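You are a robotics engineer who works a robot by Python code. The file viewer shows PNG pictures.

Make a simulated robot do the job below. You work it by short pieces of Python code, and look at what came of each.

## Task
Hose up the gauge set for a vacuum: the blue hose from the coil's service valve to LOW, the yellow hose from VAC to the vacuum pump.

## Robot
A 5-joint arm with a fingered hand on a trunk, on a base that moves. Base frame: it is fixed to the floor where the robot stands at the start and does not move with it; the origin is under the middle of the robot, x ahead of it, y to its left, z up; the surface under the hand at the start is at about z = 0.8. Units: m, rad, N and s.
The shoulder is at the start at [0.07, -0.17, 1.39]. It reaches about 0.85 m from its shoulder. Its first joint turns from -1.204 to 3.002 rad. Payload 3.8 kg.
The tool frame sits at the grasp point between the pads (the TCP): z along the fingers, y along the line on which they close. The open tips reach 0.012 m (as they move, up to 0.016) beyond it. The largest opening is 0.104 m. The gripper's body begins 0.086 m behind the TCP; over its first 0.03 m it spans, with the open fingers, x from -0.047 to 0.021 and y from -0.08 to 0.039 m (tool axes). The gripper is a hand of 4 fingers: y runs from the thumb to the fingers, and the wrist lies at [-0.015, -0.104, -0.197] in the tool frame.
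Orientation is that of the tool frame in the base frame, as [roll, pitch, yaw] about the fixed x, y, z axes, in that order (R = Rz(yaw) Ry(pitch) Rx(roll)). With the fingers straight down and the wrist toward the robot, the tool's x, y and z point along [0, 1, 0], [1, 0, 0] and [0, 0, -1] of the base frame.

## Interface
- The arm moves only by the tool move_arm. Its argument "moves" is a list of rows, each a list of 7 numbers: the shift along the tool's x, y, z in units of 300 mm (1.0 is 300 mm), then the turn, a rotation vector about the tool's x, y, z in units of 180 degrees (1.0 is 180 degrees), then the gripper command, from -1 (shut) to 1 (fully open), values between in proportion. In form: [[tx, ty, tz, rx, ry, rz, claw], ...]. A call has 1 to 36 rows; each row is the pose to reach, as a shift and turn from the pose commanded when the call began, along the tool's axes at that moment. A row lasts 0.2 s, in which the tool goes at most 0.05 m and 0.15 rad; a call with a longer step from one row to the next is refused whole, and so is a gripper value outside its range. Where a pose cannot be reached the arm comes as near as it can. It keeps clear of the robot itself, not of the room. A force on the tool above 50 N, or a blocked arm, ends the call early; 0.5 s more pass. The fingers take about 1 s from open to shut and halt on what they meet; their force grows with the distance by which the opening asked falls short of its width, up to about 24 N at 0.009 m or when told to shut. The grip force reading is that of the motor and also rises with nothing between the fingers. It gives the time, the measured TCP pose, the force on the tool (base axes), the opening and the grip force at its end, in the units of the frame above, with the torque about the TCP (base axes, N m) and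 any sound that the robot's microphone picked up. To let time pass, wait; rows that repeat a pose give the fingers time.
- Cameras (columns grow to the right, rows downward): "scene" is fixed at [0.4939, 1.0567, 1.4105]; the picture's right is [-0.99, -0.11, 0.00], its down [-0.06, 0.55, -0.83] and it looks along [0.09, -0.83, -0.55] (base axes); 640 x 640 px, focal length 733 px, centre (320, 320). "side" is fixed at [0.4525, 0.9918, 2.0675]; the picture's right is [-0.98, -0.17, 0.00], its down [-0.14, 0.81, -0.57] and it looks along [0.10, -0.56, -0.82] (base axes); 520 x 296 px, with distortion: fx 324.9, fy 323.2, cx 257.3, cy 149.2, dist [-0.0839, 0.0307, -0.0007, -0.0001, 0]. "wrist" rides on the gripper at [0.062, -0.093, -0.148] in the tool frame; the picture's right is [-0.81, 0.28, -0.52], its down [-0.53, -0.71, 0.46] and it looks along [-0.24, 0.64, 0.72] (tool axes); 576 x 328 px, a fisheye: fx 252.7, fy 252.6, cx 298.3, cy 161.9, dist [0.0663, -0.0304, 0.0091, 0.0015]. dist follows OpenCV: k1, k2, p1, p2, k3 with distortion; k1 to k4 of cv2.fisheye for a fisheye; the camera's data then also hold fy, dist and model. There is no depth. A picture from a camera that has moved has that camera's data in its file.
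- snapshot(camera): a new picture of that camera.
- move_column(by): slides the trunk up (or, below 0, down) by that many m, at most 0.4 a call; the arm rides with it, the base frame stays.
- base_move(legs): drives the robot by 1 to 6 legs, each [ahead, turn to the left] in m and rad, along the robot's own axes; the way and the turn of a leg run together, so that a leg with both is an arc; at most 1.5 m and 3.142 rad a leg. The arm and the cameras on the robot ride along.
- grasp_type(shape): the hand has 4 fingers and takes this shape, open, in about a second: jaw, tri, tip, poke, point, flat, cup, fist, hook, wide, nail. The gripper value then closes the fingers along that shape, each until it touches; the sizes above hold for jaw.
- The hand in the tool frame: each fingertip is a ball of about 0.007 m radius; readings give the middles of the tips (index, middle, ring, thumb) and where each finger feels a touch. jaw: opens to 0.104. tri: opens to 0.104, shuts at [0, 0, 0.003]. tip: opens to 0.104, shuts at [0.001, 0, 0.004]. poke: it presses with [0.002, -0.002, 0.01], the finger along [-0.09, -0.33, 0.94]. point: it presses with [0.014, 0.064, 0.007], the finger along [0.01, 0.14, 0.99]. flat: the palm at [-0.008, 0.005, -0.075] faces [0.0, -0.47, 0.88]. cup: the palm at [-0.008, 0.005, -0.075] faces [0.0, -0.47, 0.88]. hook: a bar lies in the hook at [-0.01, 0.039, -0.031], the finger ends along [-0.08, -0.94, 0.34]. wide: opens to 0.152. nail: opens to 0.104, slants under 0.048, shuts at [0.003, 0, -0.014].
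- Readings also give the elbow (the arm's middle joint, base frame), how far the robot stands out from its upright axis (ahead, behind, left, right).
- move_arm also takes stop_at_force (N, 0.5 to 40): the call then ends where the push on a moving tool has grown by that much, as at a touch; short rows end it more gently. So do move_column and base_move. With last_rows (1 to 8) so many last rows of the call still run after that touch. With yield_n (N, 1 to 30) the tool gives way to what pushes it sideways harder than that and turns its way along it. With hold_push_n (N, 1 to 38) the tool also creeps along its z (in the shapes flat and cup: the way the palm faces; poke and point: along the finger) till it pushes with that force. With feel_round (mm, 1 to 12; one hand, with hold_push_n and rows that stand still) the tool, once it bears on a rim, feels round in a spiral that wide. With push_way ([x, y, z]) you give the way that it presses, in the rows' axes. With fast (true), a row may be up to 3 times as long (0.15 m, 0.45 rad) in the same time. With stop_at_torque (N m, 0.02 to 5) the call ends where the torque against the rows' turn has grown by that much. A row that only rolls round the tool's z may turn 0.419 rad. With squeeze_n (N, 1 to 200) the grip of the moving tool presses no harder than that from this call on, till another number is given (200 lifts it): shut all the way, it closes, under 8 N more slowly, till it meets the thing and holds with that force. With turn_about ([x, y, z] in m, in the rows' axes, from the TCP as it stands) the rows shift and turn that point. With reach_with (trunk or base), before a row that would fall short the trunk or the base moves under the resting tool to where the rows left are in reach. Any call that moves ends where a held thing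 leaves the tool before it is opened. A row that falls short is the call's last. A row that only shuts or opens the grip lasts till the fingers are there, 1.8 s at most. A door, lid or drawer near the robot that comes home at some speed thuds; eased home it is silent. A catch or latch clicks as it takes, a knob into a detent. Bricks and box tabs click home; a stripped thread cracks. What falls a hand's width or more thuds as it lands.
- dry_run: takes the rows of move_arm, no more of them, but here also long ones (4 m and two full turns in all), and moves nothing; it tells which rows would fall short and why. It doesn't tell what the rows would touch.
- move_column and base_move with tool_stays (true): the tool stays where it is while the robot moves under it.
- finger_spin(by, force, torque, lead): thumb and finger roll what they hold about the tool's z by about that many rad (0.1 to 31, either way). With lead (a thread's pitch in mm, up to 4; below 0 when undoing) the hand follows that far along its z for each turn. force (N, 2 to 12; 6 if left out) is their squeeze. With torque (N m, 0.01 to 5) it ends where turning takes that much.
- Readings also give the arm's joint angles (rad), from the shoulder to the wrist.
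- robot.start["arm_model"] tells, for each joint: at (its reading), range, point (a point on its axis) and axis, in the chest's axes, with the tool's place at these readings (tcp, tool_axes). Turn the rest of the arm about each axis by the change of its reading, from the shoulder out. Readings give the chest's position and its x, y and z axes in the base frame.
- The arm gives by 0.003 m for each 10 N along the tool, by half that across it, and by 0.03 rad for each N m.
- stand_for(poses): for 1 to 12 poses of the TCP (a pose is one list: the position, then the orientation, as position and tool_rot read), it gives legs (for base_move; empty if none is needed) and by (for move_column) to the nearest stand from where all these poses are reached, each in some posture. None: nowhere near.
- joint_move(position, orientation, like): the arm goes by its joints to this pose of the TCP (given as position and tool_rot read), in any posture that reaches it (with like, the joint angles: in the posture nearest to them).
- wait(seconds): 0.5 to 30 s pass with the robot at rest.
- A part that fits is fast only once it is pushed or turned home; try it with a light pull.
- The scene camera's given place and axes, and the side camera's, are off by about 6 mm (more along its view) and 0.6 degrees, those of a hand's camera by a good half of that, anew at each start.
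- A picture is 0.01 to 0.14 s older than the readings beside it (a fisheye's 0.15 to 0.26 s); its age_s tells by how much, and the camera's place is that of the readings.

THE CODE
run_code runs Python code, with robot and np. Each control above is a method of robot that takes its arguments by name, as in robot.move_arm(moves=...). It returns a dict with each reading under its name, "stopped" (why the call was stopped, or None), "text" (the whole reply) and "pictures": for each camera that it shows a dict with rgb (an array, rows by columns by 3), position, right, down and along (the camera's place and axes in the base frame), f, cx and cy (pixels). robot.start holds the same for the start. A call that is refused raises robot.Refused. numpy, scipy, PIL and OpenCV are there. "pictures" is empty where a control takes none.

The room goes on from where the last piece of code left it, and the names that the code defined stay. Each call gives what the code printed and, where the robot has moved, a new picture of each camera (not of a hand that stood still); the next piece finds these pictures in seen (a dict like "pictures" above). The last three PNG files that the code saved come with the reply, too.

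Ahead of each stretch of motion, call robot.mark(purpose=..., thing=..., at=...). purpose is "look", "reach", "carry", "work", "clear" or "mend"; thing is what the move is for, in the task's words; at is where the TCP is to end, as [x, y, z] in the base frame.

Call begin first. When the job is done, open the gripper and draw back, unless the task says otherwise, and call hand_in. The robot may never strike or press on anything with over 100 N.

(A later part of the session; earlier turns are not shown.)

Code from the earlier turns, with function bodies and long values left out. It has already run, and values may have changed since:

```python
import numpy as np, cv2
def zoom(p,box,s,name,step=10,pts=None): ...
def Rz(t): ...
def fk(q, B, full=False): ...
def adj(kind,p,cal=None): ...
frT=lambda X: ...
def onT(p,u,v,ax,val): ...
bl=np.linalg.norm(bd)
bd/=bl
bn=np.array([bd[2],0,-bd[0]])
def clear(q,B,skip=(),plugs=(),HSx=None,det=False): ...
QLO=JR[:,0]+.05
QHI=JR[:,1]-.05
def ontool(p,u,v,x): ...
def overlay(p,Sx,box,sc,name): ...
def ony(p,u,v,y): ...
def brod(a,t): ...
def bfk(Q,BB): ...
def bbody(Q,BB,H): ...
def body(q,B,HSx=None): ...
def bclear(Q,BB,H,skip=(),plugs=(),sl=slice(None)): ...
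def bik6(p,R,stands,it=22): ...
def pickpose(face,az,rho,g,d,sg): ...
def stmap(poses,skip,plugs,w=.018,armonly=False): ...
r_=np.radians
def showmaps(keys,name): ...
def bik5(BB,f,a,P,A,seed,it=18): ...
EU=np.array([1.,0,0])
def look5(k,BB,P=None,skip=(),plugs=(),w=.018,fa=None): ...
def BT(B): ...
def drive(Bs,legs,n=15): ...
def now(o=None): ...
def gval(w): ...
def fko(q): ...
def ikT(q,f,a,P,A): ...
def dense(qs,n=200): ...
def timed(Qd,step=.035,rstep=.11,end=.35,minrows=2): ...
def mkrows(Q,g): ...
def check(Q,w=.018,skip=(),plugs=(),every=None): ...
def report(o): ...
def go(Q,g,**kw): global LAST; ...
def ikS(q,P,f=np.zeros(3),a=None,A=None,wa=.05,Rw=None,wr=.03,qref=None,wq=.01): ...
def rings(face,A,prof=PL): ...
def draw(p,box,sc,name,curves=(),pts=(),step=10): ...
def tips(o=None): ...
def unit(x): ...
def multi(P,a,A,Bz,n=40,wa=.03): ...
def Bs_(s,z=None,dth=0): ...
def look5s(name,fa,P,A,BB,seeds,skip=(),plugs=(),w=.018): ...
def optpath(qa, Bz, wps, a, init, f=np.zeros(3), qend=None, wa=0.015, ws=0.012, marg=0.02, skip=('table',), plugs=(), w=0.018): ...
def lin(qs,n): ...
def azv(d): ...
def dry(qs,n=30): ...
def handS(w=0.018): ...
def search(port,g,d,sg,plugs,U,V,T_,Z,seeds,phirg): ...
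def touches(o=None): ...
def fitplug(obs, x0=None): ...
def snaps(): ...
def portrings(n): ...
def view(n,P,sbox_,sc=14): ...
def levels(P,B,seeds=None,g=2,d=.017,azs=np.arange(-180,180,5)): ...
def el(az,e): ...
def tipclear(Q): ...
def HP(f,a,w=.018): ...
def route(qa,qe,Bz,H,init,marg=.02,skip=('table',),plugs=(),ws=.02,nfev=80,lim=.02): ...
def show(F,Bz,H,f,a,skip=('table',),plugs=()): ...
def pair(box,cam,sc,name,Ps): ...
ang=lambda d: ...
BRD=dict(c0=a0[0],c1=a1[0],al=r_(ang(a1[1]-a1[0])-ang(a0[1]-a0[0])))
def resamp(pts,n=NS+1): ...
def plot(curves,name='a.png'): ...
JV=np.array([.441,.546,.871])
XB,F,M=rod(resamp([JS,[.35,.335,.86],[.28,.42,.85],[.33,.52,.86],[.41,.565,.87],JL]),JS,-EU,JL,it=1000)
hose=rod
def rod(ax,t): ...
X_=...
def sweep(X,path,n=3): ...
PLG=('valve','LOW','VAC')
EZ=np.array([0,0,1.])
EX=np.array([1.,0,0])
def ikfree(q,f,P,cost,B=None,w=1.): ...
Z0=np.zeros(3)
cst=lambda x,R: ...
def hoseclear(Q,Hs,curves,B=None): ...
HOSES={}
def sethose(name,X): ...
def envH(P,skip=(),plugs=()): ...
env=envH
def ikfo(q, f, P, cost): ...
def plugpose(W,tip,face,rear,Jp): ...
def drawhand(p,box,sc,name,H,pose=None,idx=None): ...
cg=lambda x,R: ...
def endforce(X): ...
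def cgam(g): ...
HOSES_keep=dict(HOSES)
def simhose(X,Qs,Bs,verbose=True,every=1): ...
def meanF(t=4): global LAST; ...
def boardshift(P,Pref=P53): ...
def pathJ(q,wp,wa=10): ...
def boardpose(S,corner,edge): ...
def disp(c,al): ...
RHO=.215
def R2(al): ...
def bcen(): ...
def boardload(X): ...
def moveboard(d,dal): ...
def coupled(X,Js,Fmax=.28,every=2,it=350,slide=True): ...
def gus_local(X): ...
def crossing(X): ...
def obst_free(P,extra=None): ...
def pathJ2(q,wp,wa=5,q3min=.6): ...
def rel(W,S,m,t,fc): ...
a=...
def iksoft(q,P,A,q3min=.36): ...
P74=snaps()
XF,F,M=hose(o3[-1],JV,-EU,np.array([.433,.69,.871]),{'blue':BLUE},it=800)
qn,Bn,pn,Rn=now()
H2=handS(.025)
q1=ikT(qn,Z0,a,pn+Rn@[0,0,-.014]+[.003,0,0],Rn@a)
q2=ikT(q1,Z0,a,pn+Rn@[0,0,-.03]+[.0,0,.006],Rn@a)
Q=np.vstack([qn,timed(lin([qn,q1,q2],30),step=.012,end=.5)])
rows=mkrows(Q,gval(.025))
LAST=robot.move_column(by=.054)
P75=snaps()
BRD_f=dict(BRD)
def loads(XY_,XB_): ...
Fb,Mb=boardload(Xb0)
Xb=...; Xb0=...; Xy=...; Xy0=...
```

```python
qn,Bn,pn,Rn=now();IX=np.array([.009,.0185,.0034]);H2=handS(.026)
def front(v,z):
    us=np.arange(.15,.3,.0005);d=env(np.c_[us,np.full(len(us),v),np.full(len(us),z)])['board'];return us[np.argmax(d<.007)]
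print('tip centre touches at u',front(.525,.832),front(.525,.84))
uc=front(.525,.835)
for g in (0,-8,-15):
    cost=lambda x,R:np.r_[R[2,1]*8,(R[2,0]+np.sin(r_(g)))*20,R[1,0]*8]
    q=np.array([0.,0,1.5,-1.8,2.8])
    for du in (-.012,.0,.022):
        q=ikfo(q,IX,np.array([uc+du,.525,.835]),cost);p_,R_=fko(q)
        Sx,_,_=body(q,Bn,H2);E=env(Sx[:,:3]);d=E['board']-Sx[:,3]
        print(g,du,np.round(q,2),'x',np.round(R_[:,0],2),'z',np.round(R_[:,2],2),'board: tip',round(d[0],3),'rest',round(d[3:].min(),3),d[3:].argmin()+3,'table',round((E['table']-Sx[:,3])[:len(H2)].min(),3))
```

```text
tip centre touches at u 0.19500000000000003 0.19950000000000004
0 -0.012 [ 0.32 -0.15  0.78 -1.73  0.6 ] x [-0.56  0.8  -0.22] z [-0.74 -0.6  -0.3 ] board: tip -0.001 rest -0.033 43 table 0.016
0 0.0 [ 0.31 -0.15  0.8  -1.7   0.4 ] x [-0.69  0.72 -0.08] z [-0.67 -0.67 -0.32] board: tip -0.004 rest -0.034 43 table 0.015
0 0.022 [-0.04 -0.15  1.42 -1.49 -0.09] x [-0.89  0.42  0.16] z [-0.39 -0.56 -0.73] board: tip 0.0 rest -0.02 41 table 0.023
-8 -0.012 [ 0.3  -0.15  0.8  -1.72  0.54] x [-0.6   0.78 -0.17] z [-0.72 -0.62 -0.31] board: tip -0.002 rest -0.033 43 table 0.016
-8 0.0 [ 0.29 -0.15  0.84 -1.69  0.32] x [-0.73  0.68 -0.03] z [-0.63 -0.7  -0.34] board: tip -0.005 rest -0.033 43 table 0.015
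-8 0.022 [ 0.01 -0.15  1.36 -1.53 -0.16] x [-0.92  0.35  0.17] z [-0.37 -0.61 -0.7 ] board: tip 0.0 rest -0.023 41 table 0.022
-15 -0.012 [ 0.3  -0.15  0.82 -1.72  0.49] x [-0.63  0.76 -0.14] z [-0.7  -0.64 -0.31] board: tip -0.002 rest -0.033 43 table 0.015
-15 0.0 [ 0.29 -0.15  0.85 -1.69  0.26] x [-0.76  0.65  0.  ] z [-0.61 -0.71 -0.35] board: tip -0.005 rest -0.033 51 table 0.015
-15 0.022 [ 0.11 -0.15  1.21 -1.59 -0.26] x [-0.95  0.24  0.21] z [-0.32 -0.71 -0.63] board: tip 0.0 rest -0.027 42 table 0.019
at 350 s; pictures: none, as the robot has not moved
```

```python
rng=np.random.default_rng(0)
def pushsearch(v,z,Bz,tipi,q2min=-.15,N=3000,du=0):
    uc=front(v,z);P=np.array([uc+du,v,z]);ftip=H2[tipi,:3]
    lo=QLO.copy();lo[1]=q2min
    Q=np.c_[rng.uniform(-.6,1,N),rng.uniform(q2min,.3,N),rng.uniform(.4,2,N),rng.uniform(-1.95,1.95,N),rng.uniform(-2.95,2.95,N)];BB=np.tile(Bz,(N,1))
    for k in range(25):
        p,R,pts,axs=bfk(Q,BB);x=p+R@ftip;e=P-x;J=np.cross(axs,x[:,None]-pts).transpose(0,2,1)
        dq=np.einsum('nij,ni->nj',J,np.linalg.solve(J@J.transpose(0,2,1)+1e-4*np.eye(3),e[...,None])[...,0]);Q=np.clip(Q+dq*np.minimum(1,.3/(np.abs(dq).max(1)+1e-9))[:,None],lo,QHI)
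    ok=np.abs(e).max(1)<1e-3;Q=Q[ok];BB=BB[ok]
    if not len(Q): return []
    Pb,r=bbody(Q,BB,H2);k=len(H2)+16;Pb=Pb[:,:k];r=r[:k];E=env(Pb.reshape(-1,3))
    near=np.linalg.norm(H2[:,:3]-ftip,axis=1);allow=np.r_[np.clip(.012-near*.35,0,.012),np.zeros(16)]
    D=np.min([d.reshape(len(Q),-1)-r+(allow if n in('board','foot') else 0) for n,d in E.items()],0).min(1)
    o=np.argsort(-D)[:3];return [(round(D[i],4),np.round(Q[i],2),np.round(fk(Q[i],Bz)[1][:,0],2),np.round(fk(Q[i],Bz)[1][:,2],2)) for i in o]
for z in (.835,.86):
    for tipi in (0,9,18):
        for zc in (1.478,1.40):
            Bz=Bn.copy();Bz[2]=zc;r=pushsearch(.507,z,Bz,tipi)
            print(z,tipi,zc,r[0] if r else None)
```

```text
0.835 0 1.478 (np.float64(-0.0195), array([-0.01, -0.15,  1.34, -1.66,  0.48]), array([-0.56,  0.83, -0.01]), array([-0.69, -0.48, -0.54]))
0.835 0 1.4 None
0.835 9 1.478 None
0.835 9 1.4 None
0.835 18 1.478 (np.float64(0.0032), array([-0.4 , -0.15,  0.91,  0.79,  1.05]), array([-0.18,  0.41,  0.9 ]), array([-0.11,  0.9 , -0.43]))
0.835 18 1.4 (np.float64(-0.0209), array([-0.24, -0.15,  1.8 , -1.71,  1.42]), array([ 0.38,  0.92, -0.12]), array([-0.7 ,  0.2 , -0.68]))
0.86 0 1.478 (np.float64(0.0004), array([-0.18, -0.15,  0.34,  1.39,  0.73]), array([-0.54,  0.35,  0.77]), array([ 0.02,  0.91, -0.4 ]))
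0.86 0 1.4 (np.float64(-0.0302), array([ 0.73, -0.15,  0.1 , -1.96,  0.8 ]), array([-0.57,  0.6 , -0.56]), array([-0.76, -0.65,  0.08]))
0.86 9 1.478 (np.float64(-0.0177), array([ 0.03, -0.15,  1.37, -1.81,  1.11]), array([-0.02,  0.96, -0.28]), array([-0.82, -0.17, -0.54]))
0.86 9 1.4 None
0.86 18 1.478 (np.float64(0.0036), array([-0.52, -0.15,  1.25,  0.5 ,  0.98]), array([-0.21,  0.49,  0.84]), array([-0.12,  0.84, -0.52]))
0.86 18 1.4 (np.float64(-0.0142), array([-0.42, -0.15,  0.94,  1.18,  1.35]), array([-0.14, -0.06,  0.99]), array([-0.04,  1.  ,  0.05]))
at 350 s; pictures: none, as the robot has not moved
```

```python
H3=handS(.003)
def footsearch(P,Bz,N=4000):
    Q=np.c_[rng.uniform(-.6,1,N),rng.uniform(-.1,.5,N),rng.uniform(.4,2,N),rng.uniform(-1.95,-.8,N),rng.uniform(1.6,2.95,N)];BB=np.tile(Bz,(N,1));ftip=np.array([0,0,.003])
    for k in range(25):
        p,R,pts,axs=bfk(Q,BB);x=p+R@ftip;e=P-x;J=np.cross(axs,x[:,None]-pts).transpose(0,2,1)
        dq=np.einsum('nij,ni->nj',J,np.linalg.solve(J@J.transpose(0,2,1)+1e-4*np.eye(3),e[...,None])[...,0]);Q=np.clip(Q+dq*np.minimum(1,.3/(np.abs(dq).max(1)+1e-9))[:,None],QLO,QHI)
    ok=np.abs(e).max(1)<1e-3;Q=Q[ok];BB=BB[ok];R=R[ok]
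    D=bclear(Q,BB,H3,('table','foot'),PLG+('pump',),slice(0,len(H3)+16));tilt=np.degrees(np.arccos(-R[:,2,2]))
    for tmax in (15,22,30,40):
        m=np.where(tilt<tmax)[0]
        if len(m): i=m[D[m].argmax()];print(tmax,round(D[i],3),np.round(Q[i],2),'x',np.round(R[i][:,0],2),'z',np.round(R[i][:,2],2),clear(Q[i],Bz,('table','foot'),PLG,H3,True)[:2])
for P in ((.36,.492,.816),(.385,.49,.816)):
    print(P);footsearch(np.array(P),Bn)
```

```text
(0.36, 0.492, 0.816)
15 -0.003 [ 0.6   0.03  0.25 -1.62  2.78] x [ 0.94 -0.26 -0.23] z [-0.24 -0.03 -0.97] [(-0.0032, 'g2', 45), (-0.002, 'board', 54)]
22 -0.003 [ 0.5   0.04  0.46 -1.7   2.56] x [ 0.93 -0.09 -0.34] z [-0.34  0.01 -0.94] [(-0.0029, 'g2', 45), (-0.0028, 'board', 55)]
30 0.0 [ 0.49  0.06  0.48 -1.69  2.24] x [ 0.86  0.16 -0.49] z [-0.49  0.01 -0.87] [(0.0001, 'board', 55), (0.0006, 'g2', 45)]
40 0.018 [-0.27  0.1   1.52 -0.93  1.64] x [0.48 0.82 0.31] z [-0.33  0.5  -0.8 ] [(0.0184, 'blue', 18), (0.019, 'board', 45)]
(0.385, 0.49, 0.816)
15 -0.01 [ 0.27  0.07  0.92 -1.73  2.58] x [ 0.98 -0.06 -0.21] z [-0.2   0.16 -0.97] [(-0.0101, 'board', 55), (-0.0077, 'g2', 45)]
22 -0.005 [ 0.26  0.09  0.94 -1.71  2.31] x [ 0.93  0.19 -0.31] z [-0.34  0.16 -0.93] [(-0.0053, 'board', 55), (-0.005, 'g2', 45)]
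30 0.005 [-0.05  0.13  1.38 -1.33  1.53] x [ 0.46  0.89 -0.01] z [-0.45  0.22 -0.87] [(0.0054, 'board', 53), (0.0267, 'pHIGH', 8)]
40 0.035 [-0.27  0.14  1.49 -0.85  1.75] x [0.55 0.75 0.37] z [-0.26  0.57 -0.78] [(0.0353, 'board', 49), (0.0363, 'blue', 18)]
at 350 s; pictures: none, as the robot has not moved
```

```python
MD=np.array([-.009,.0075,.003]);qn,Bn,pn,Rn=now()
def bestpose(P,q0_,zmin=.74):
    def cost(x,R):
        d=clear(x,Bn,('table','foot'),PLG+('pump',),H3)[:len(H3)+16]
        return np.r_[np.maximum(0,.03-d)*300,max(0,zmin+R[2,2])*100,(x-q0_)*1.]
    return ikfo(q0_,MD,P,cost)
Pc=np.array([.363,.49,.8145])
qc=bestpose(Pc,np.array([-.27,.12,1.5,-.9,1.7]));p_,R_=fko(qc)
print(np.round(qc,2),np.round(R_,2),clear(qc,Bn,('table','foot'),PLG,H3,True))
Sx,_,_=body(qc,Bn,H3);zz=Sx[:len(H3),2]-Sx[:len(H3),3];print('lowest',[(int(i),round(zz[i],4)) for i in np.argsort(zz)[:6]])
Zc=R_[:,2].copy()
qh=ikT(qc,MD,EZ,Pc+[.004,-.008,.02],Zc);qd=ikT(qc,MD,EZ,Pc+[.024,0,0],Zc)
print(np.round(qh,2),clear(qh,Bn,('table','foot'),PLG,H3,True)[:2],np.round(qd,2),clear(qd,Bn,('table','foot'),PLG,H3,True)[:2])
qmid=ikfo(qh,Z0,np.array([.42,.45,.92]),lambda x,R:(x-np.array([-.15,.18,1.7,-1.4,2.0]))*3)
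Fr=route(qn,qh,Bn,handS(.02),lin([qn,ikfo(qn,Z0,np.array([.43,.57,.96]),lambda x,R:(x-qn)*3),qmid,qh],13)[1:-1],marg=.028,skip=('table','foot'),plugs=PLG+('pump',),lim=0.,ws=.015)
show(Fr,Bn,handS(.02),Z0,EX,skip=('table','foot'),plugs=PLG+('pump',))
```

```text
[-0.29  0.1   1.53 -0.89  1.92] [[ 0.69  0.69 -0.22]
 [ 0.63 -0.43  0.65]
 [ 0.35 -0.59 -0.73]] [(0.0165, 'blue', 18), (0.0283, 'board', 49), (0.041, 'gus', 18), (0.0537, 'yellow', 18)]
lowest [(10, np.float64(0.8074)), (9, np.float64(0.8075)), (11, np.float64(0.8112)), (29, np.float64(0.8127)), (0, np.float64(0.8138)), (12, np.float64(0.815))]
[-0.34  0.11  1.63 -0.9   1.88] [(0.0166, 'board', 45), (0.0297, 'blue', 18)] [-0.29  0.13  1.49 -0.75  1.81] [(0.0286, 'blue', 18), (0.0325, 'board', 45)]
   [0.454 0.678 0.961] [ 0.68  0.02  0.82 -1.8   2.61] a [ 0.99 -0.02 -0.13] z [-0.12  0.37 -0.92] [(0.0294, 'pumpb', 0), (0.0325, 'g2', 6)]
   [0.455 0.662 0.964] [ 0.71  0.03  0.76 -1.86  2.65] a [ 0.98 -0.09 -0.16] z [-0.12  0.3  -0.95] [(0.03, 'g2', 5), (0.0336, 'pumpb', 0)]
   [0.455 0.645 0.963] [ 0.73  0.04  0.71 -1.9   2.69] a [ 0.98 -0.14 -0.17] z [-0.13  0.23 -0.96] [(0.0292, 'g2', 5), (0.0402, 'pumpb', 18)]
   [0.453 0.626 0.954] [ 0.71  0.05  0.7  -1.92  2.71] a [ 0.97 -0.18 -0.17] z [-0.13  0.19 -0.97] [(0.029, 'g2', 6), (0.0383, 'pumpb', 18)]
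   [0.448 0.601 0.934] [ 0.63  0.06  0.77 -1.93  2.72] a [ 0.97 -0.19 -0.16] z [-0.13  0.17 -0.98] [(0.0321, 'g2', 23), (0.0388, 'pLOW', 0)]
   [0.455 0.541 0.902] [ 0.47  0.12  0.92 -1.92  2.71] a [ 0.97 -0.2  -0.12] z [-0.09  0.14 -0.99] [(0.0145, 'pVAC', 18), (0.0193, 'g1', 33)]
   [0.445 0.454 0.868] [ 0.25  0.18  1.1  -1.93  2.62] a [ 0.98 -0.14 -0.12] z [-0.11  0.07 -0.99] [(0.0162, 'g1', 45), (0.0277, 'g2', 45)]
   [0.451 0.474 0.863] [ 0.14  0.18  1.28 -1.77  2.51] a [ 1.    0.04 -0.06] z [-0.06  0.26 -0.96] [(0.0228, 'pHIGH', 19), (0.0243, 'g1', 35)]
   [0.455 0.461 0.853] [ 0.    0.21  1.42 -1.6   2.38] a [0.98 0.22 0.03] z [-0.05  0.36 -0.93] [(0.0258, 'g1', 45), (0.0279, 'pHIGH', 19)]
   [0.452 0.444 0.845] [-0.12  0.24  1.5  -1.43  2.26] a [0.92 0.38 0.11] z [-0.07  0.42 -0.9 ] [(0.0262, 'board', 49), (0.029, 'cplate', 0)]
   [0.432 0.448 0.84 ] [-0.22  0.22  1.56 -1.25  2.13] a [0.83 0.52 0.19] z [-0.12  0.5  -0.86] [(0.0266, 'board', 49), (0.033, 'pvalve', 27)]
   [0.401 0.47  0.84 ] [-0.28  0.17  1.6  -1.08  2.01] a [0.74 0.61 0.28] z [-0.17  0.58 -0.8 ] [(0.0294, 'board', 49), (0.0465, 'blue', 37)]
   [0.368 0.491 0.844] [-0.34  0.11  1.63 -0.9   1.88] a [0.65 0.65 0.38] z [-0.22  0.65 -0.73] [(0.0166, 'board', 45), (0.028, 'blue', 18)]
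min 0.003917459702881569
at 350 s; pictures: none, as the robot has not moved
```

```python
def bestpose(P,q0_,zmin=.78,ymin=-.48):
    def cost(x,R):
        d=clear(x,Bn,('table','foot'),PLG+('pump',),H3)[:len(H3)+16]
        return np.r_[np.maximum(0,.028-d)*300,max(0,zmin+R[2,2])*100,max(0,ymin-R[2,1])*100,(x-q0_)*.5]
    return ikfo(q0_,MD,P,cost)
Pc=np.array([.365,.486,.8145])
qc=bestpose(Pc,np.array([-.27,.1,1.52,-.93,1.6]));p_,R_=fko(qc)
print(np.round(qc,2),np.round(R_,2).tolist(),clear(qc,Bn,('table','foot'),PLG,H3,True))
Sx,_,_=body(qc,Bn,H3);zz=Sx[:len(H3),2]-Sx[:len(H3),3];print('lowest',[(int(i),round(zz[i],4)) for i in np.argsort(zz)[:6]])
Zc=R_[:,2].copy()
qh=ikT(qc,MD,EZ,Pc+[.004,-.008,.014],Zc);qd=ikT(qc,MD,EZ,Pc+[.024,0,0],Zc)
print(np.round(qh,2),clear(qh,Bn,('table','foot'),PLG,H3,True)[:2],np.round(qd,2),clear(qd,Bn,('table','foot'),PLG,H3,True)[:2])
qk=[qn,[.45,.06,1.28,-1.88,2.42],[.18,.15,1.68,-1.9,2.22],[-.08,.22,1.82,-1.7,2.05],[-.3,.2,1.8,-1.25,1.8],qh]
Fr=route(qn,qh,Bn,handS(.02),lin(qk,16)[1:-1],marg=.03,skip=('table','foot'),plugs=PLG+('pump',),lim=0.,ws=.008,nfev=20)
show(Fr,Bn,handS(.02),Z0,EX,skip=('table','foot'),plugs=PLG+('pump',))
```

```text
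[-0.28  0.11  1.53 -0.91  1.67] [[0.5, 0.81, -0.3], [0.8, -0.29, 0.53], [0.34, -0.51, -0.79]] [(0.0188, 'blue', 18), (0.0196, 'board', 45), (0.0417, 'gus', 0), (0.058, 'yellow', 0)]
lowest [(9, np.float64(0.8066)), (10, np.float64(0.8083)), (0, np.float64(0.8128)), (11, np.float64(0.8132)), (29, np.float64(0.816)), (18, np.float64(0.8171))]
Traceback (most recent call last):
  File "code231", line 11, in <module>
    qh=ikT(qc,MD,EZ,Pc+[.004,-.008,.014],Zc);qd=ikT(qc,MD,EZ,Pc+[.024,0,0],Zc)
  File "code26", line 17, in ikT
    assert e<2e-4,('ik',e)
           ^^^^^^
AssertionError: ('ik', np.float64(0.0014533367066728031))
at 350 s; pictures: none, as the robot has not moved
```

```python
def near(q,P): return ikfo(q,MD,np.array(P),lambda x,R:(x-q)*5)
qh=near(qc,Pc+[.005,-.008,.014]);qd=near(qc,Pc+[.024,0,0])
for q in (qh,qd): print(np.round(q,2),np.round(fko(q)[1][2],2),clear(q,Bn,('table','foot'),PLG,H3,True)[:2])
qk=[qn,[.45,.06,1.28,-1.88,2.42],[.18,.15,1.68,-1.9,2.22],[-.08,.22,1.82,-1.7,2.05],[-.3,.2,1.8,-1.25,1.8],qh]
Fr=route(qn,qh,Bn,handS(.02),lin(qk,16)[1:-1],marg=.03,skip=('table','foot'),plugs=PLG+('pump',),lim=0.,ws=.008,nfev=20)
show(Fr,Bn,handS(.02),Z0,EX,skip=('table','foot'),plugs=PLG+('pump',))
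```

```text
[-0.32  0.12  1.6  -0.92  1.67] [ 0.36 -0.49 -0.79] [(0.0114, 'board', 45), (0.0297, 'blue', 18)]
[-0.25  0.14  1.5  -0.9   1.67] [ 0.35 -0.48 -0.8 ] [(0.0245, 'board', 49), (0.0318, 'blue', 18)]
   [0.454 0.678 0.961] [ 0.68  0.02  0.82 -1.8   2.61] a [ 0.99 -0.02 -0.13] z [-0.12  0.37 -0.92] [(0.0294, 'pumpb', 0), (0.0325, 'g2', 6)]
   [0.448 0.664 0.955] [ 0.6   0.03  0.94 -1.83  2.56] a [ 0.99  0.02 -0.13] z [-0.13  0.38 -0.91] [(0.0299, 'g2', 6), (0.0328, 'pumpb', 0)]
   [0.442 0.648 0.95 ] [ 0.52  0.03  1.06 -1.85  2.51] a [ 0.99  0.07 -0.13] z [-0.15  0.39 -0.91] [(0.0294, 'g2', 7), (0.0415, 'pumpb', 0)]
   [0.439 0.63  0.946] [ 0.45  0.05  1.17 -1.87  2.47] a [ 0.99  0.11 -0.12] z [-0.16  0.4  -0.9 ] [(0.0305, 'g2', 7), (0.0489, 'g1', 8)]
   [0.436 0.609 0.943] [ 0.37  0.06  1.28 -1.89  2.42] a [ 0.98  0.16 -0.11] z [-0.16  0.4  -0.9 ] [(0.0324, 'g2', 7), (0.0378, 'g1', 8)]
   [0.433 0.586 0.939] [ 0.29  0.08  1.38 -1.89  2.37] a [ 0.97  0.21 -0.09] z [-0.17  0.4  -0.9 ] [(0.031, 'g1', 8), (0.0372, 'g2', 6)]
   [0.431 0.56  0.932] [ 0.21  0.1   1.47 -1.88  2.31] a [ 0.96  0.26 -0.08] z [-0.18  0.39 -0.9 ] [(0.029, 'g1', 8), (0.0335, 'pVAC', 0)]
   [0.429 0.531 0.919] [ 0.13  0.13  1.52 -1.85  2.25] a [ 0.95  0.32 -0.07] z [-0.19  0.37 -0.91] [(0.0274, 'pVAC', 0), (0.0285, 'g1', 8)]
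   [0.429 0.503 0.902] [ 0.05  0.16  1.55 -1.78  2.19] a [ 0.92  0.39 -0.05] z [-0.2   0.35 -0.91] [(0.0287, 'pVAC', 18), (0.0301, 'g1', 8)]
   [0.438 0.48  0.886] [-0.01  0.2   1.56 -1.69  2.12] a [ 0.89  0.46 -0.01] z [-0.19  0.35 -0.92] [(0.0296, 'pHIGH', 0), (0.0337, 'g1', 33)]
   [0.447 0.461 0.873] [-0.07  0.23  1.56 -1.58  2.05] a [0.84 0.54 0.03] z [-0.19  0.35 -0.92] [(0.0315, 'board', 49), (0.0352, 'pHIGH', 0)]
   [0.451 0.448 0.861] [-0.13  0.25  1.56 -1.45  1.98] a [0.78 0.63 0.08] z [-0.19  0.35 -0.92] [(0.0292, 'board', 49), (0.0397, 'mani', 0)]
   [0.445 0.445 0.849] [-0.18  0.26  1.56 -1.33  1.9 ] a [0.7  0.7  0.13] z [-0.21  0.38 -0.9 ] [(0.0296, 'board', 49), (0.0357, 'cplate', 1)]
   [0.428 0.451 0.84 ] [-0.23  0.23  1.57 -1.19  1.83] a [0.63 0.75 0.19] z [-0.23  0.42 -0.88] [(0.0301, 'board', 49), (0.0378, 'pvalve', 27)]
   [0.401 0.466 0.835] [-0.27  0.19  1.58 -1.06  1.75] a [0.55 0.79 0.27] z [-0.26  0.47 -0.84] [(0.0317, 'board', 49), (0.0466, 'pvalve', 37)]
   [0.369 0.488 0.838] [-0.32  0.12  1.6  -0.92  1.67] a [0.48 0.8  0.36] z [-0.29  0.54 -0.79] [(0.0114, 'board', 45), (0.0266, 'blue', 18)]
min 0.011355044647256406
at 350 s; pictures: none, as the robot has not moved
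```

```python
Pc=np.array([.366,.486,.8145])
qh=near(qc,Pc+[.007,-.005,.010])
Fq=np.vstack([Fr[:-1],qh])
Q=timed(dense(Fq),step=.025,rstep=.1,end=.3)
w=np.interp(np.arange(len(Q)),[0,len(Q)*.6],[.025,.003])
check(Q,w=w,skip=('table','foot'),plugs=PLG+('pump',))
print(clear(qh,Bn,('table',),PLG,H3,True))
robot.mark(purpose='mend',thing='instruction board, shoved aside by the yellow hose',at=frT(fko(qh)[0]).tolist())
go(Q,[gval(x) for x in w]);print(tips())
P76=snaps();boardshift(P76,P74);zoom(P76['scene'],(370,380,530,540),6,'a.png');zoom(P76['wrist'],(200,120,400,320),5,'b.png')
```

```text
rows 19 min clear (0.016, 'board', 45) at 18 end (0.016, 'board', 45)
[(0.0097, 'foot', 9), (0.016, 'board', 45), (0.0276, 'blue', 18), (0.047, 'gus', 0)]
stopped: None | TCP_T [0.3717 0.4898 0.835 ] F_T [ 1.1125 -0.1111 -0.6   ] M_T [-0.0108  0.0092  0.    ] w 0.0039 gf 0.2
fingertips: [[0.0083, 0.0084, 0.0036], [-0.0095, 0.0087, 0.0043], [-0.024, -0.0074, -0.0556], [0.0002, -0.009, 0.0034]]
joint angles: [-0.3, 0.126, 0.0, 1.581, 0.0, -0.923, 1.67]
joints allow a turn about the tool's z of: [0.175, -0.349]
err mm [-0.3499  1.1025  1.2147] rot deg [-0.1051  0.1601 -0.0696]
[[0.3816 0.496  0.8309]
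 [0.373  0.482  0.8239]
 [0.3703 0.4431 0.8743]
 [0.3634 0.4943 0.8368]]
board px shift [(0, 0, 1.0), (0, 0, 1.0), (-1, 5, 0.59)]
at 354 s; pictures: scene, wrist, side, a.png, b.png
```

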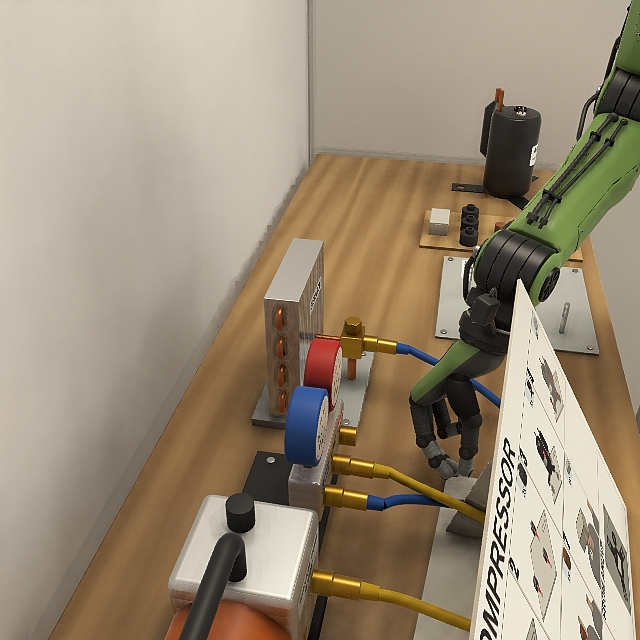

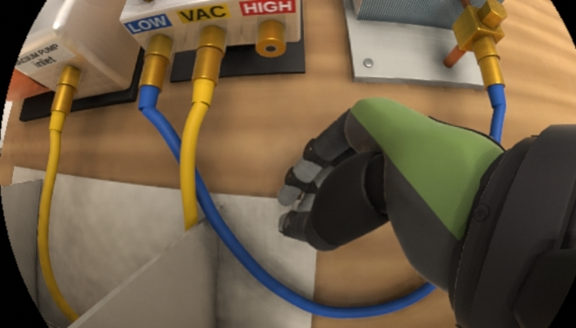

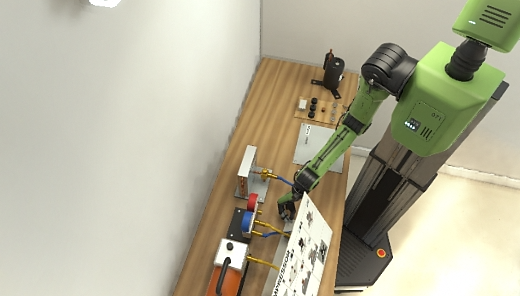

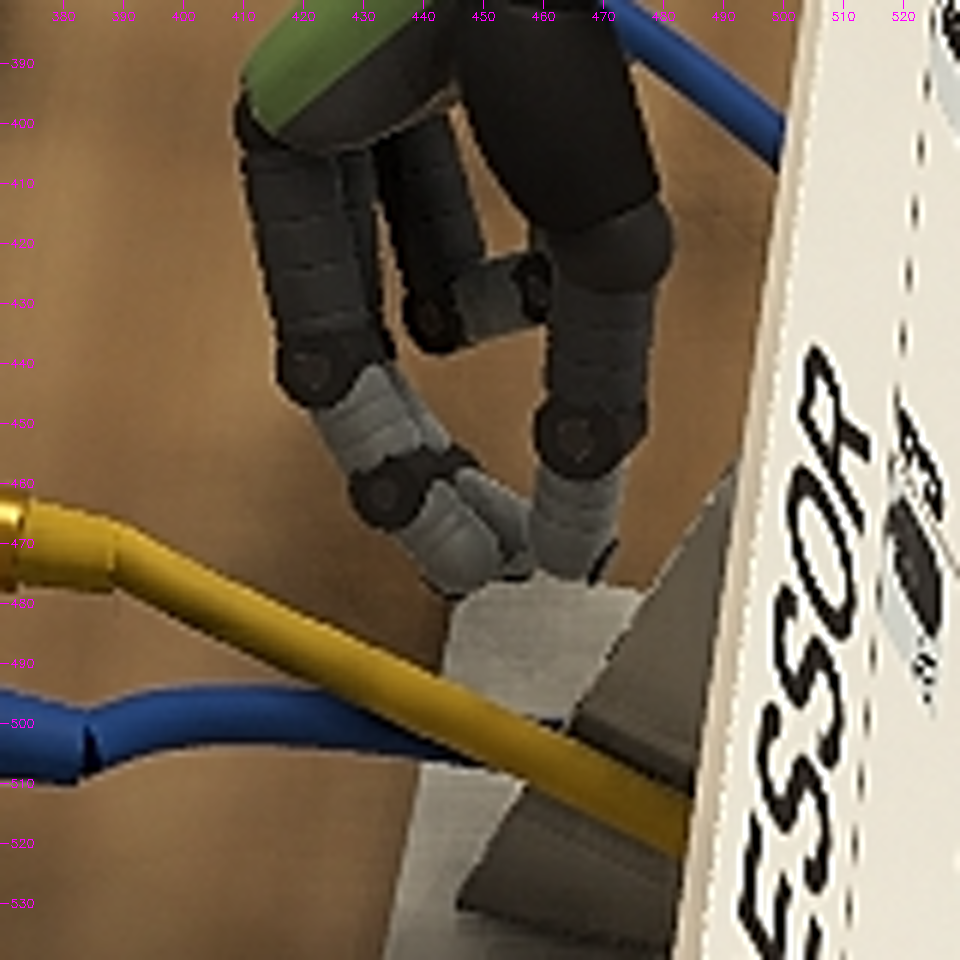

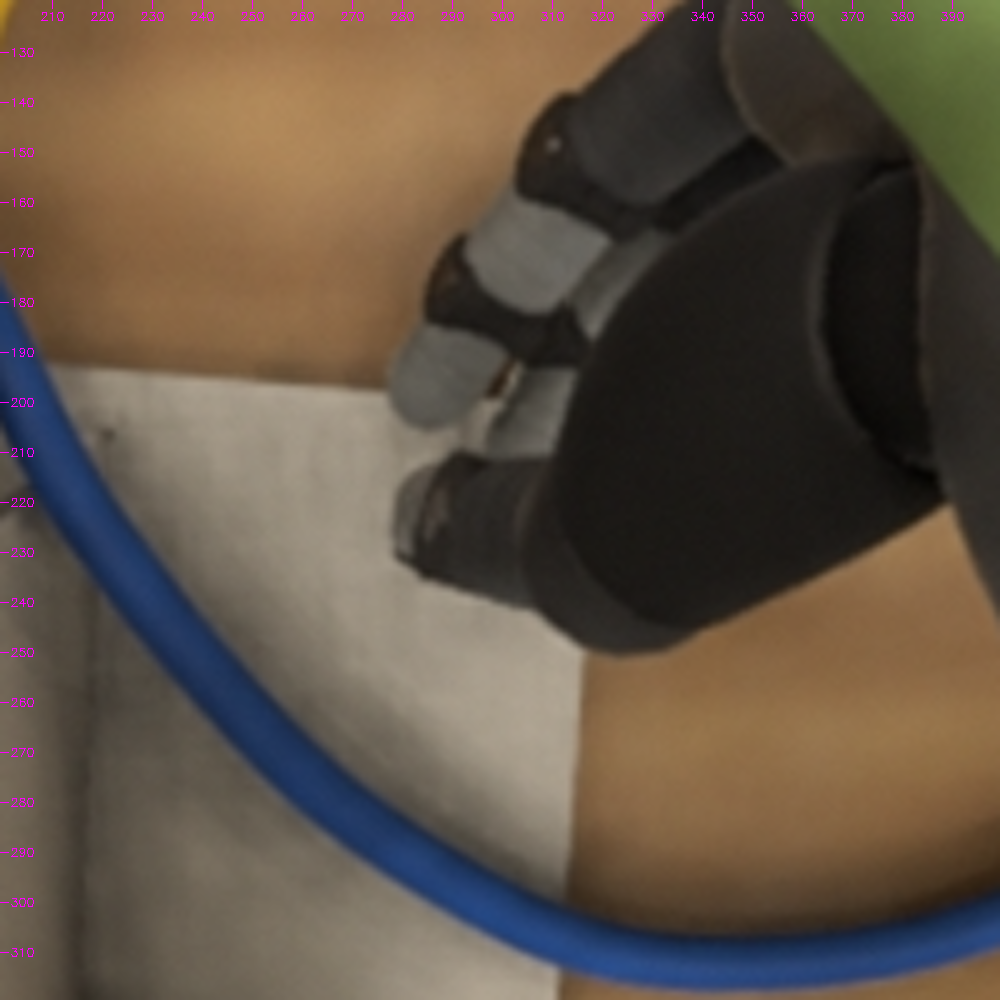

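```python
W=adj('W',P76['wrist'])
for px in ((210,192.5),(277,197),(316,250),(311,315)): print(onT(W,*px,2,.8075))
qn,Bn,pn,Rn=now();MD=np.array([-.0095,.0087,.0043])
Pc=np.array([.364,.487,.8145])
q1=near(qn,Pc+[.003,-.0015,.005]);q2=near(q1,Pc+[0,0,.001]);q3=near(q2,Pc-[0,0,.002]);q4=near(q3,Pc-[0,0,.005])
check(np.array([q1,q2,q3,q4]),w=.003,skip=('table','foot'),plugs=PLG)
go(np.array([q1,q2,q3,q4]),gval(.003),stop_at_force=6);meanF(1);print(tips())
P77=snaps();zoom(P77['scene'],(370,380,530,540),6,'a.png')
```

```text
[0.3883 0.563  0.8075]
[0.3845 0.5046 0.8075]
[0.3403 0.4731 0.8075]
[0.2841 0.4778 0.8075]
rows 4 min clear (0.0155, 'board', 45) at 0 end (0.0172, 'blue', 18)
stopped: None | TCP_T [0.3635 0.4933 0.8211] F_T [0.3666 0.4308 2.3   ] M_T [-0.0267 -0.0423  0.02  ] w 0.0044 gf 0.1
fingertips: [[0.0083, 0.0084, 0.0036], [-0.0088, 0.0074, 0.0044], [-0.024, -0.0074, -0.0556], [0.0002, -0.009, 0.0034]]
touch: [-, [-0.0139, 0.0125, 0.0088], -, -]
joint angles: [-0.272, 0.101, 0.0, 1.518, 0.0, -0.915, 1.672]
joints allow a turn about the tool's z of: [0.175, -0.349]
err mm [ 0.3115 -1.5376  0.5669] rot deg [-0.0444 -0.042  -0.0413]
mean F_T [ 0.   -0.06  1.53] ['touch: [-, [-0.0124, 0.0139, 0.0086], -, -]']
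[[0.373  0.4991 0.8167]
 [0.3632 0.485  0.812 ]
 [0.3622 0.4469 0.8609]
 [0.3549 0.4978 0.8231]]
at 356 s; pictures: scene, wrist, side, a.png
```

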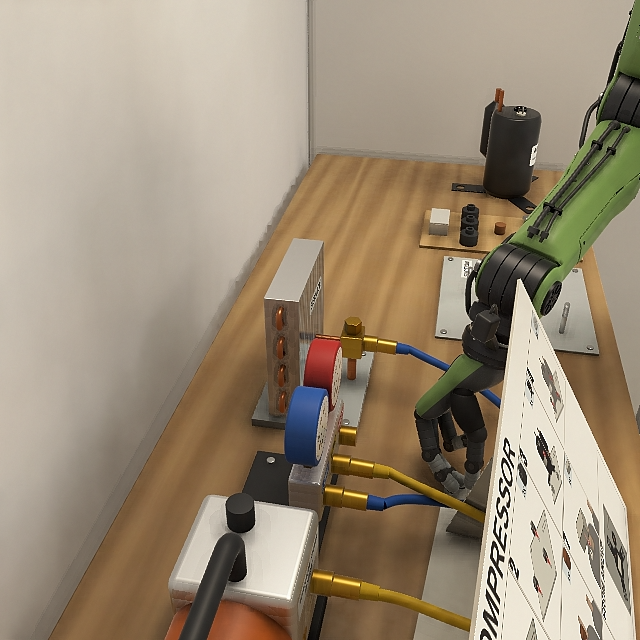

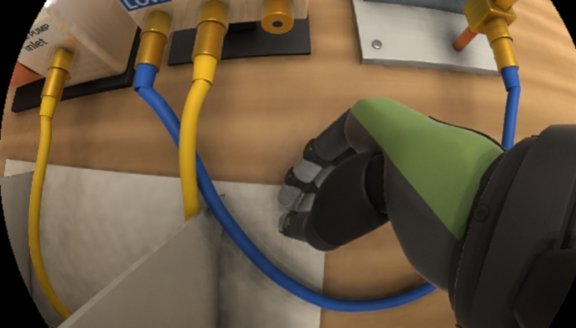

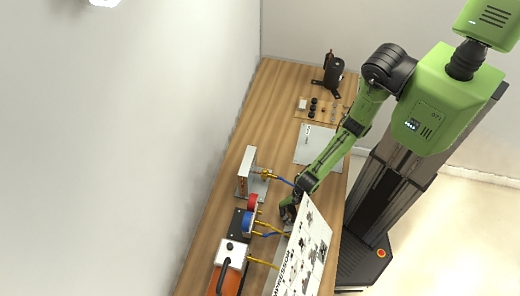

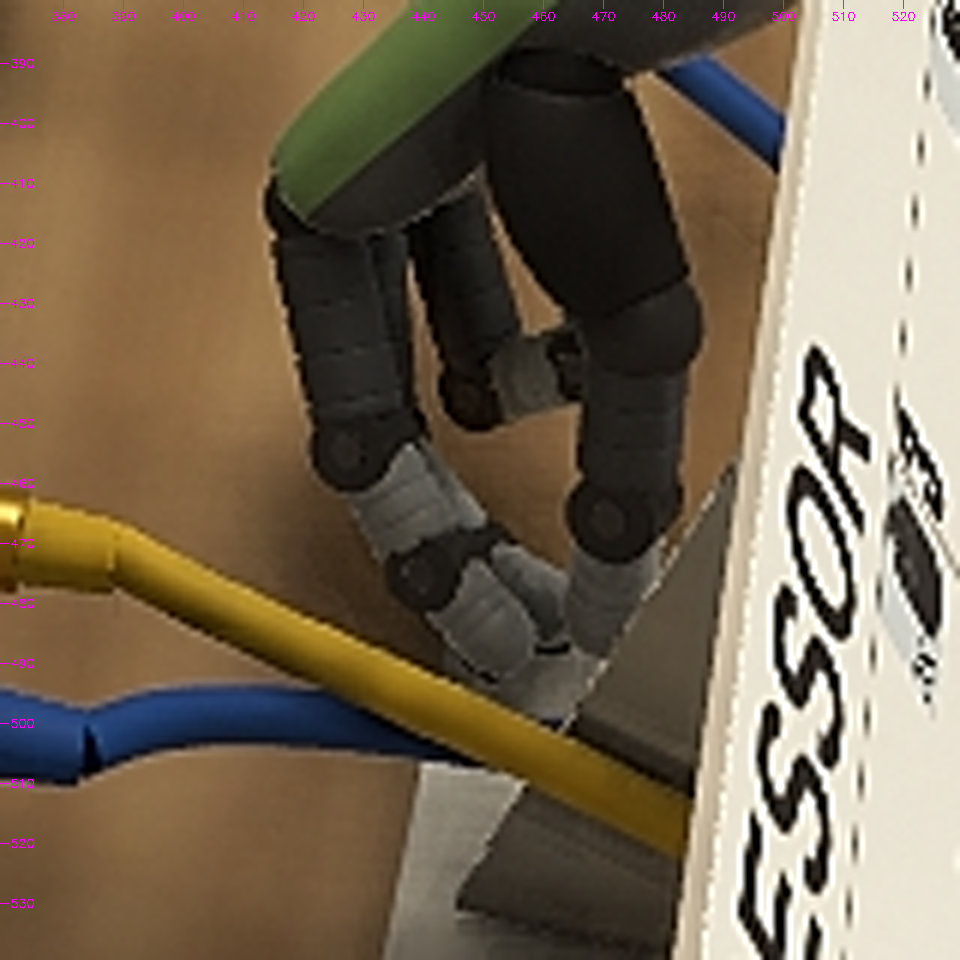

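```python
qn,Bn,pn,Rn=now();P_=pn+Rn@MD
qs=[qn]
for d in ((0,0,-.002),(.002,0,-.004),(.006,0,-.0042),(.011,.0003,-.0042),(.016,.0006,-.0042),(.021,.0008,-.0042),(.025,.001,-.0042)): qs.append(near(qs[-1],P_+d))
check(np.array(qs),w=.003,skip=('table','foot'),plugs=PLG)
robot.mark(purpose='mend',thing='instruction board, shoved aside by the yellow hose',at=frT(fko(qs[-1])[0]).tolist())
go(np.array(qs[1:]),gval(.003),stop_at_force=16);meanF(1);print(tips())
P78=snaps();boardshift(P78,P74);zoom(P78['scene'],(370,420,530,640),4,'a.png')
```

```text
rows 8 min clear (0.0166, 'blue', 18) at 0 end (0.0227, 'board', 49)
stopped: None | TCP_T [0.3867 0.4956 0.8187] F_T [-2.0176  0.1386  6.2   ] M_T [-0.0905  0.0027  0.    ] w 0.0049 gf 0.0
fingertips: [[0.0083, 0.0084, 0.0036], [-0.0091, 0.0106, 0.0041], [-0.024, -0.0074, -0.0556], [0.0002, -0.009, 0.0034]]
touch: [-, [-0.012, 0.0162, 0.0084], -, -]
joint angles: [-0.236, 0.134, 0.0, 1.473, 0.0, -0.901, 1.676]
joints allow a turn about the tool's z of: [0.175, -0.349]
err mm [-1.1023  1.3548  1.9323] rot deg [ 0.2411 -0.1328 -0.1016]
mean F_T [-1.72 -0.48  7.11] ['touch: [-, [-0.012, 0.015, 0.0082], -, -]']
[[0.3978 0.5011 0.814 ]
 [0.3898 0.4866 0.8078]
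 [0.3855 0.4494 0.8584]
 [0.3796 0.4999 0.8199]]
board px shift [(0, 0, 0.99), (0, 0, 0.99), (-1, 5, 0.57)]
at 359 s; pictures: scene, wrist, side, a.png
```

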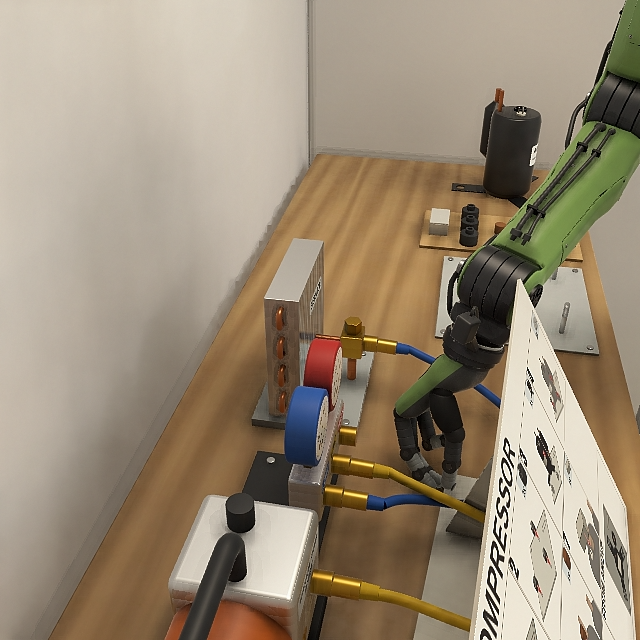

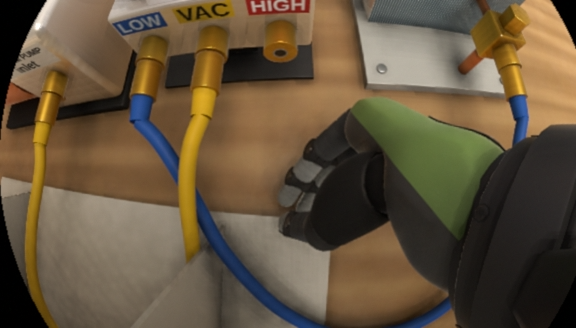

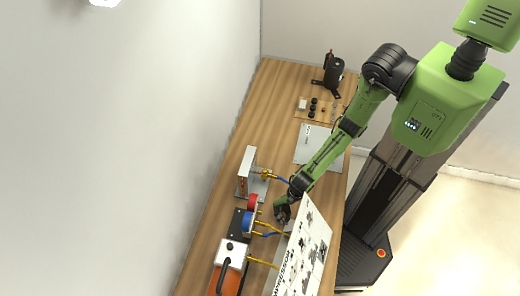

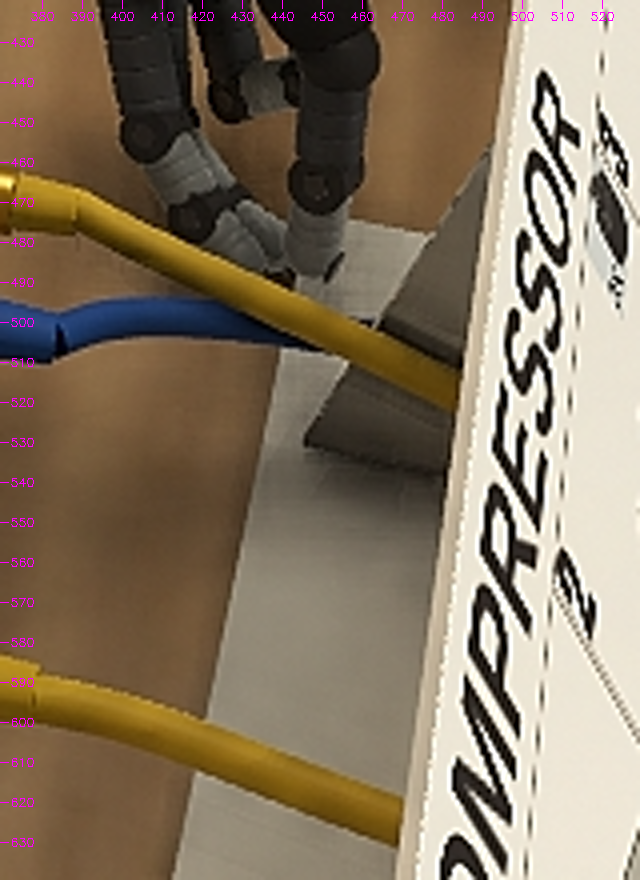

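```python
qn,Bn,pn,Rn=now();al=BRD['al']
R3=np.eye(3);R3[:2,:2]=R2(al)
def bpt(s,t,n=0.):
    # point on the panel: s up the slope, t in from the near edge, n out of the front face's middle plane
    p0_=np.array([.2386,.473-.0035,.8102])+bd*s+[0,t,0]+bn*(.002+n);return np.r_[BRD['c1']+R2(al)@(p0_[:2]-BRD['c0']),p0_[2]]
NB=R3@bn;print('bn',bn,'NB',NB)
W=adj('W',P78['wrist']);S=adj('S',P78['scene']);Dd=adj('D',P78['side'])
draw(S,(480,260,640,540),3,'a.png',curves=[frT(np.array([bpt(s,0) for s in np.linspace(0,bl,10)]))],step=20)
H4=handS(.03)
def pinchsearch(s,t,Bz,N=3000,q2min=-.15):
    P=bpt(s,t);lo=QLO.copy();lo[1]=q2min
    Q=np.c_[rng.uniform(-.8,.4,N),rng.uniform(q2min,.3,N),rng.uniform(.8,2.2,N),rng.uniform(-1.8,.8,N),rng.uniform(.6,2.4,N)];BB=np.tile(Bz,(N,1));ftip=np.array([0,0,.003])
    for k in range(25):
        p,R,pts,axs=bfk(Q,BB);x=p+R@ftip;e=P-x;J=np.cross(axs,x[:,None]-pts).transpose(0,2,1)
        dq=np.einsum('nij,ni->nj',J,np.linalg.solve(J@J.transpose(0,2,1)+1e-4*np.eye(3),e[...,None])[...,0]);Q=np.clip(Q+dq*np.minimum(1,.3/(np.abs(dq).max(1)+1e-9))[:,None],lo,QHI)
    ok=(np.abs(e).max(1)<1e-3)&(np.abs(R[:,:,1]@NB)>np.cos(r_(22)));Q=Q[ok];BB=BB[ok];R=R[ok]
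    if not len(Q): print(s,'none');return
    Pb,r=bbody(Q,BB,H4);k=len(H4)+16;Pb=Pb[:,:k];r=r[:k];E=env(Pb.reshape(-1,3))
    allow=np.r_[np.clip(.02-np.linalg.norm(H4[:,:3]*[1,0,1],axis=1)*.3,0,.015),np.zeros(16)]
    D=np.min([d.reshape(len(Q),-1)-r+(allow if n=='board' else 0) for n,d in E.items()],0).min(1)
    i=D.argmax();print(s,round(D[i],3),np.round(Q[i],2),'y.n',round(np.degrees(np.arccos(abs(R[i][:,1]@NB)))),'x',np.round(R[i][:,0],2),'z',np.round(R[i][:,2],2),clear(Q[i],Bz,(),PLG,H4,True)[:3]);return Q[i]
PS={s:pinchsearch(s,.014,Bn) for s in (.06,.08,.10,.13,.16,.2)}
```

```text
bn [ 0.863   0.     -0.5053] NB [ 0.8595 -0.0775 -0.5053]
0.06 0.023 [-0.55 -0.15  1.25  0.44  1.49] y.n 15 x [0.27 0.33 0.9 ] z [-0.13  0.94 -0.31] [(0.0083, 'board', 19), (0.0246, 'table', 29), (0.0296, 'blue', 14)]
0.08 0.024 [-0.61 -0.15  1.4   0.28  1.59] y.n 8 x [0.38 0.32 0.87] z [-0.12  0.95 -0.29] [(0.0094, 'board', 19), (0.0384, 'blue', 14), (0.0398, 'table', 29)]
0.1 0.025 [-0.67 -0.15  1.71 -0.19  1.64] y.n 2 x [0.51 0.46 0.73] z [-0.17  0.89 -0.43] [(0.01, 'board', 19), (0.0464, 'table', 73), (0.0537, 'blue', 29)]
0.13 0.025 [-0.69 -0.12  1.84 -0.3   1.61] y.n 1 x [0.46 0.49 0.74] z [-0.19  0.87 -0.46] [(0.01, 'board', 18), (0.0464, 'table', 73), (0.0542, 'gus', 0)]
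0.16 0.025 [-0.71 -0.08  1.95 -0.39  1.66] y.n 0 x [0.48 0.48 0.74] z [-0.18  0.87 -0.45] [(0.01, 'board', 18), (0.0464, 'table', 73), (0.0545, 'gus', 0)]
0.2 0.025 [-0.73 -0.01  2.07 -0.46  1.72] y.n 1 x [0.46 0.46 0.75] z [-0.17  0.88 -0.44] [(0.01, 'board', 18), (0.0464, 'table', 73), (0.0543, 'gus', 0)]
at 359 s; pictures: a.png
```

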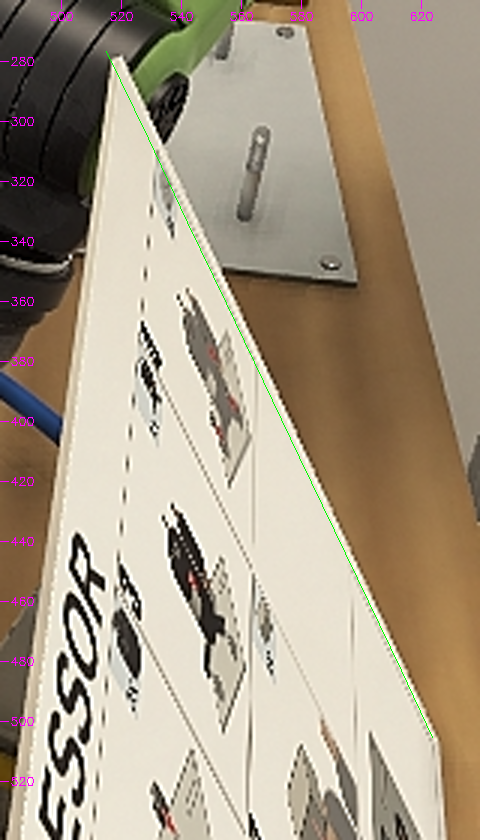

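```python
FT=np.array([0,0,.003])
def edgepose(q,P,Zd=None):
    return ikfo(q,FT,P,lambda x,R:np.r_[np.cross(R[:,1],NB)*40,(x-q)*2,max(0,-.10-x[1])*60])
qg=edgepose(np.array([-.69,-.11,1.86,-.33,1.62]),bpt(.135,.017))
qa=edgepose(qg,bpt(.14,-.022));qm_=edgepose(qg,bpt(.137,-.003))
qp=ikfo(qg,FT,bpt(.135,.017)+[.023,0,0],lambda x,R:np.r_[np.cross(R[:,1],Rz(r_(2.5))@NB)*40,(x-qg)*2])
for q in (qa,qm_,qg,qp): print(np.round(q,2),np.round(fko(q)[0],3),'y',np.round(fko(q)[1][:,1],2),'z',np.round(fko(q)[1][:,2],2),clear(q,Bn,(),PLG,H4,True)[:3])
MD=np.array([-.0095,.0087,.0043]);ql=near(qn,pn+Rn@MD+[.003,-.012,.02])
Fr=route(ql,qa,Bn,H4,lin([ql,[-.5,.17,1.85,-.8,1.66],qa],9)[1:-1],marg=.03,skip=('table','foot'),plugs=PLG+('pump',),lim=0.,ws=.015,nfev=30)
show(Fr,Bn,H4,Z0,EX,skip=('table','foot'),plugs=PLG)
Q=timed(dense(np.vstack([qn,Fr])),step=.025,rstep=.1,end=.3)
print(len(Q),robot.dry_run(moves=mkrows(np.vstack([Q,qm_,qg,qp]),0))['text'])
```

```text
[-0.7  -0.04  2.07 -0.82  1.47] [0.259 0.456 0.932] y [ 0.86 -0.09 -0.5 ] z [-0.34  0.64 -0.69] [(0.0166, 'board', 0), (0.0464, 'table', 73), (0.0868, 'blue', 29)]
[-0.68 -0.07  2.01 -0.71  1.5 ] [0.259 0.475 0.929] y [ 0.86 -0.08 -0.5 ] z [-0.3   0.7  -0.64] [(0.0105, 'board', 0), (0.0464, 'table', 73), (0.0703, 'gus', 0)]
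[-0.66 -0.11  1.95 -0.59  1.53] [0.26  0.495 0.927] y [ 0.86 -0.08 -0.5 ] z [-0.26  0.77 -0.58] [(0.0104, 'board', 18), (0.0464, 'table', 73), (0.0509, 'gus', 0)]
[-0.66 -0.06  1.73 -0.08  1.78] [0.282 0.494 0.927] y [ 0.86 -0.05 -0.5 ] z [-0.12  0.94 -0.31] [(-0.0096, 'board', 19), (0.0464, 'table', 73), (0.0508, 'gus', 0)]
   [0.389 0.482 0.837] [-0.3   0.16  1.58 -0.92  1.67] a [0.47 0.8  0.36] z [-0.27  0.52 -0.81] [(0.024, 'board', 45), (0.0373, 'blue', 18)]
   [0.4   0.455 0.841] [-0.35  0.21  1.62 -0.9   1.67] a [0.43 0.83 0.36] z [-0.25  0.5  -0.83] [(0.0283, 'board', 45), (0.0359, 'pvalve', 37)]
   [0.399 0.44  0.848] [-0.4   0.24  1.67 -0.88  1.66] a [0.39 0.84 0.38] z [-0.25  0.49 -0.84] [(0.0272, 'pvalve', 27), (0.0277, 'board', 45)]
   [0.383 0.431 0.856] [-0.46  0.24  1.73 -0.86  1.64] a [0.36 0.85 0.39] z [-0.26  0.49 -0.83] [(0.0271, 'board', 45), (0.0274, 'blue', 27)]
   [0.357 0.427 0.864] [-0.52  0.21  1.8  -0.85  1.61] a [0.34 0.85 0.4 ] z [-0.28  0.5  -0.82] [(0.0283, 'blue', 28), (0.0323, 'board', 45)]
   [0.327 0.423 0.872] [-0.58  0.16  1.86 -0.84  1.58] a [0.34 0.85 0.41] z [-0.31  0.51 -0.8 ] [(0.0288, 'blue', 29), (0.0453, 'board', 45)]
   [0.296 0.423 0.884] [-0.64  0.1   1.92 -0.84  1.54] a [0.35 0.84 0.42] z [-0.34  0.53 -0.78] [(0.0333, 'blue', 29), (0.0538, 'board', 18)]
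   [0.271 0.432 0.902] [-0.68  0.03  1.99 -0.83  1.51] a [0.36 0.81 0.46] z [-0.35  0.57 -0.74] [(0.0369, 'board', 18), (0.0536, 'blue', 29)]
   [0.258 0.455 0.931] [-0.7  -0.04  2.07 -0.82  1.47] a [0.38 0.77 0.52] z [-0.34  0.64 -0.69] [(0.0166, 'board', 0), (0.0868, 'blue', 29)]
min 0.01658338977917969
13 would fall short: row 12, 13, 14, 15, 16 (row 12: the arm would meet the robot's body; short by 0.007 m and 0.017 rad; no clear posture reaches the last pose from here; with reach_with the robot looks for a place from which the rows are in reach)
fingertips at the last pose, as now bent (base frame): [[0.333, 0.476, 0.926], [0.324, 0.471, 0.911], [0.305, 0.412, 0.926], [0.313, 0.475, 0.928]]
at 359 s; pictures: scene, wrist, side
```

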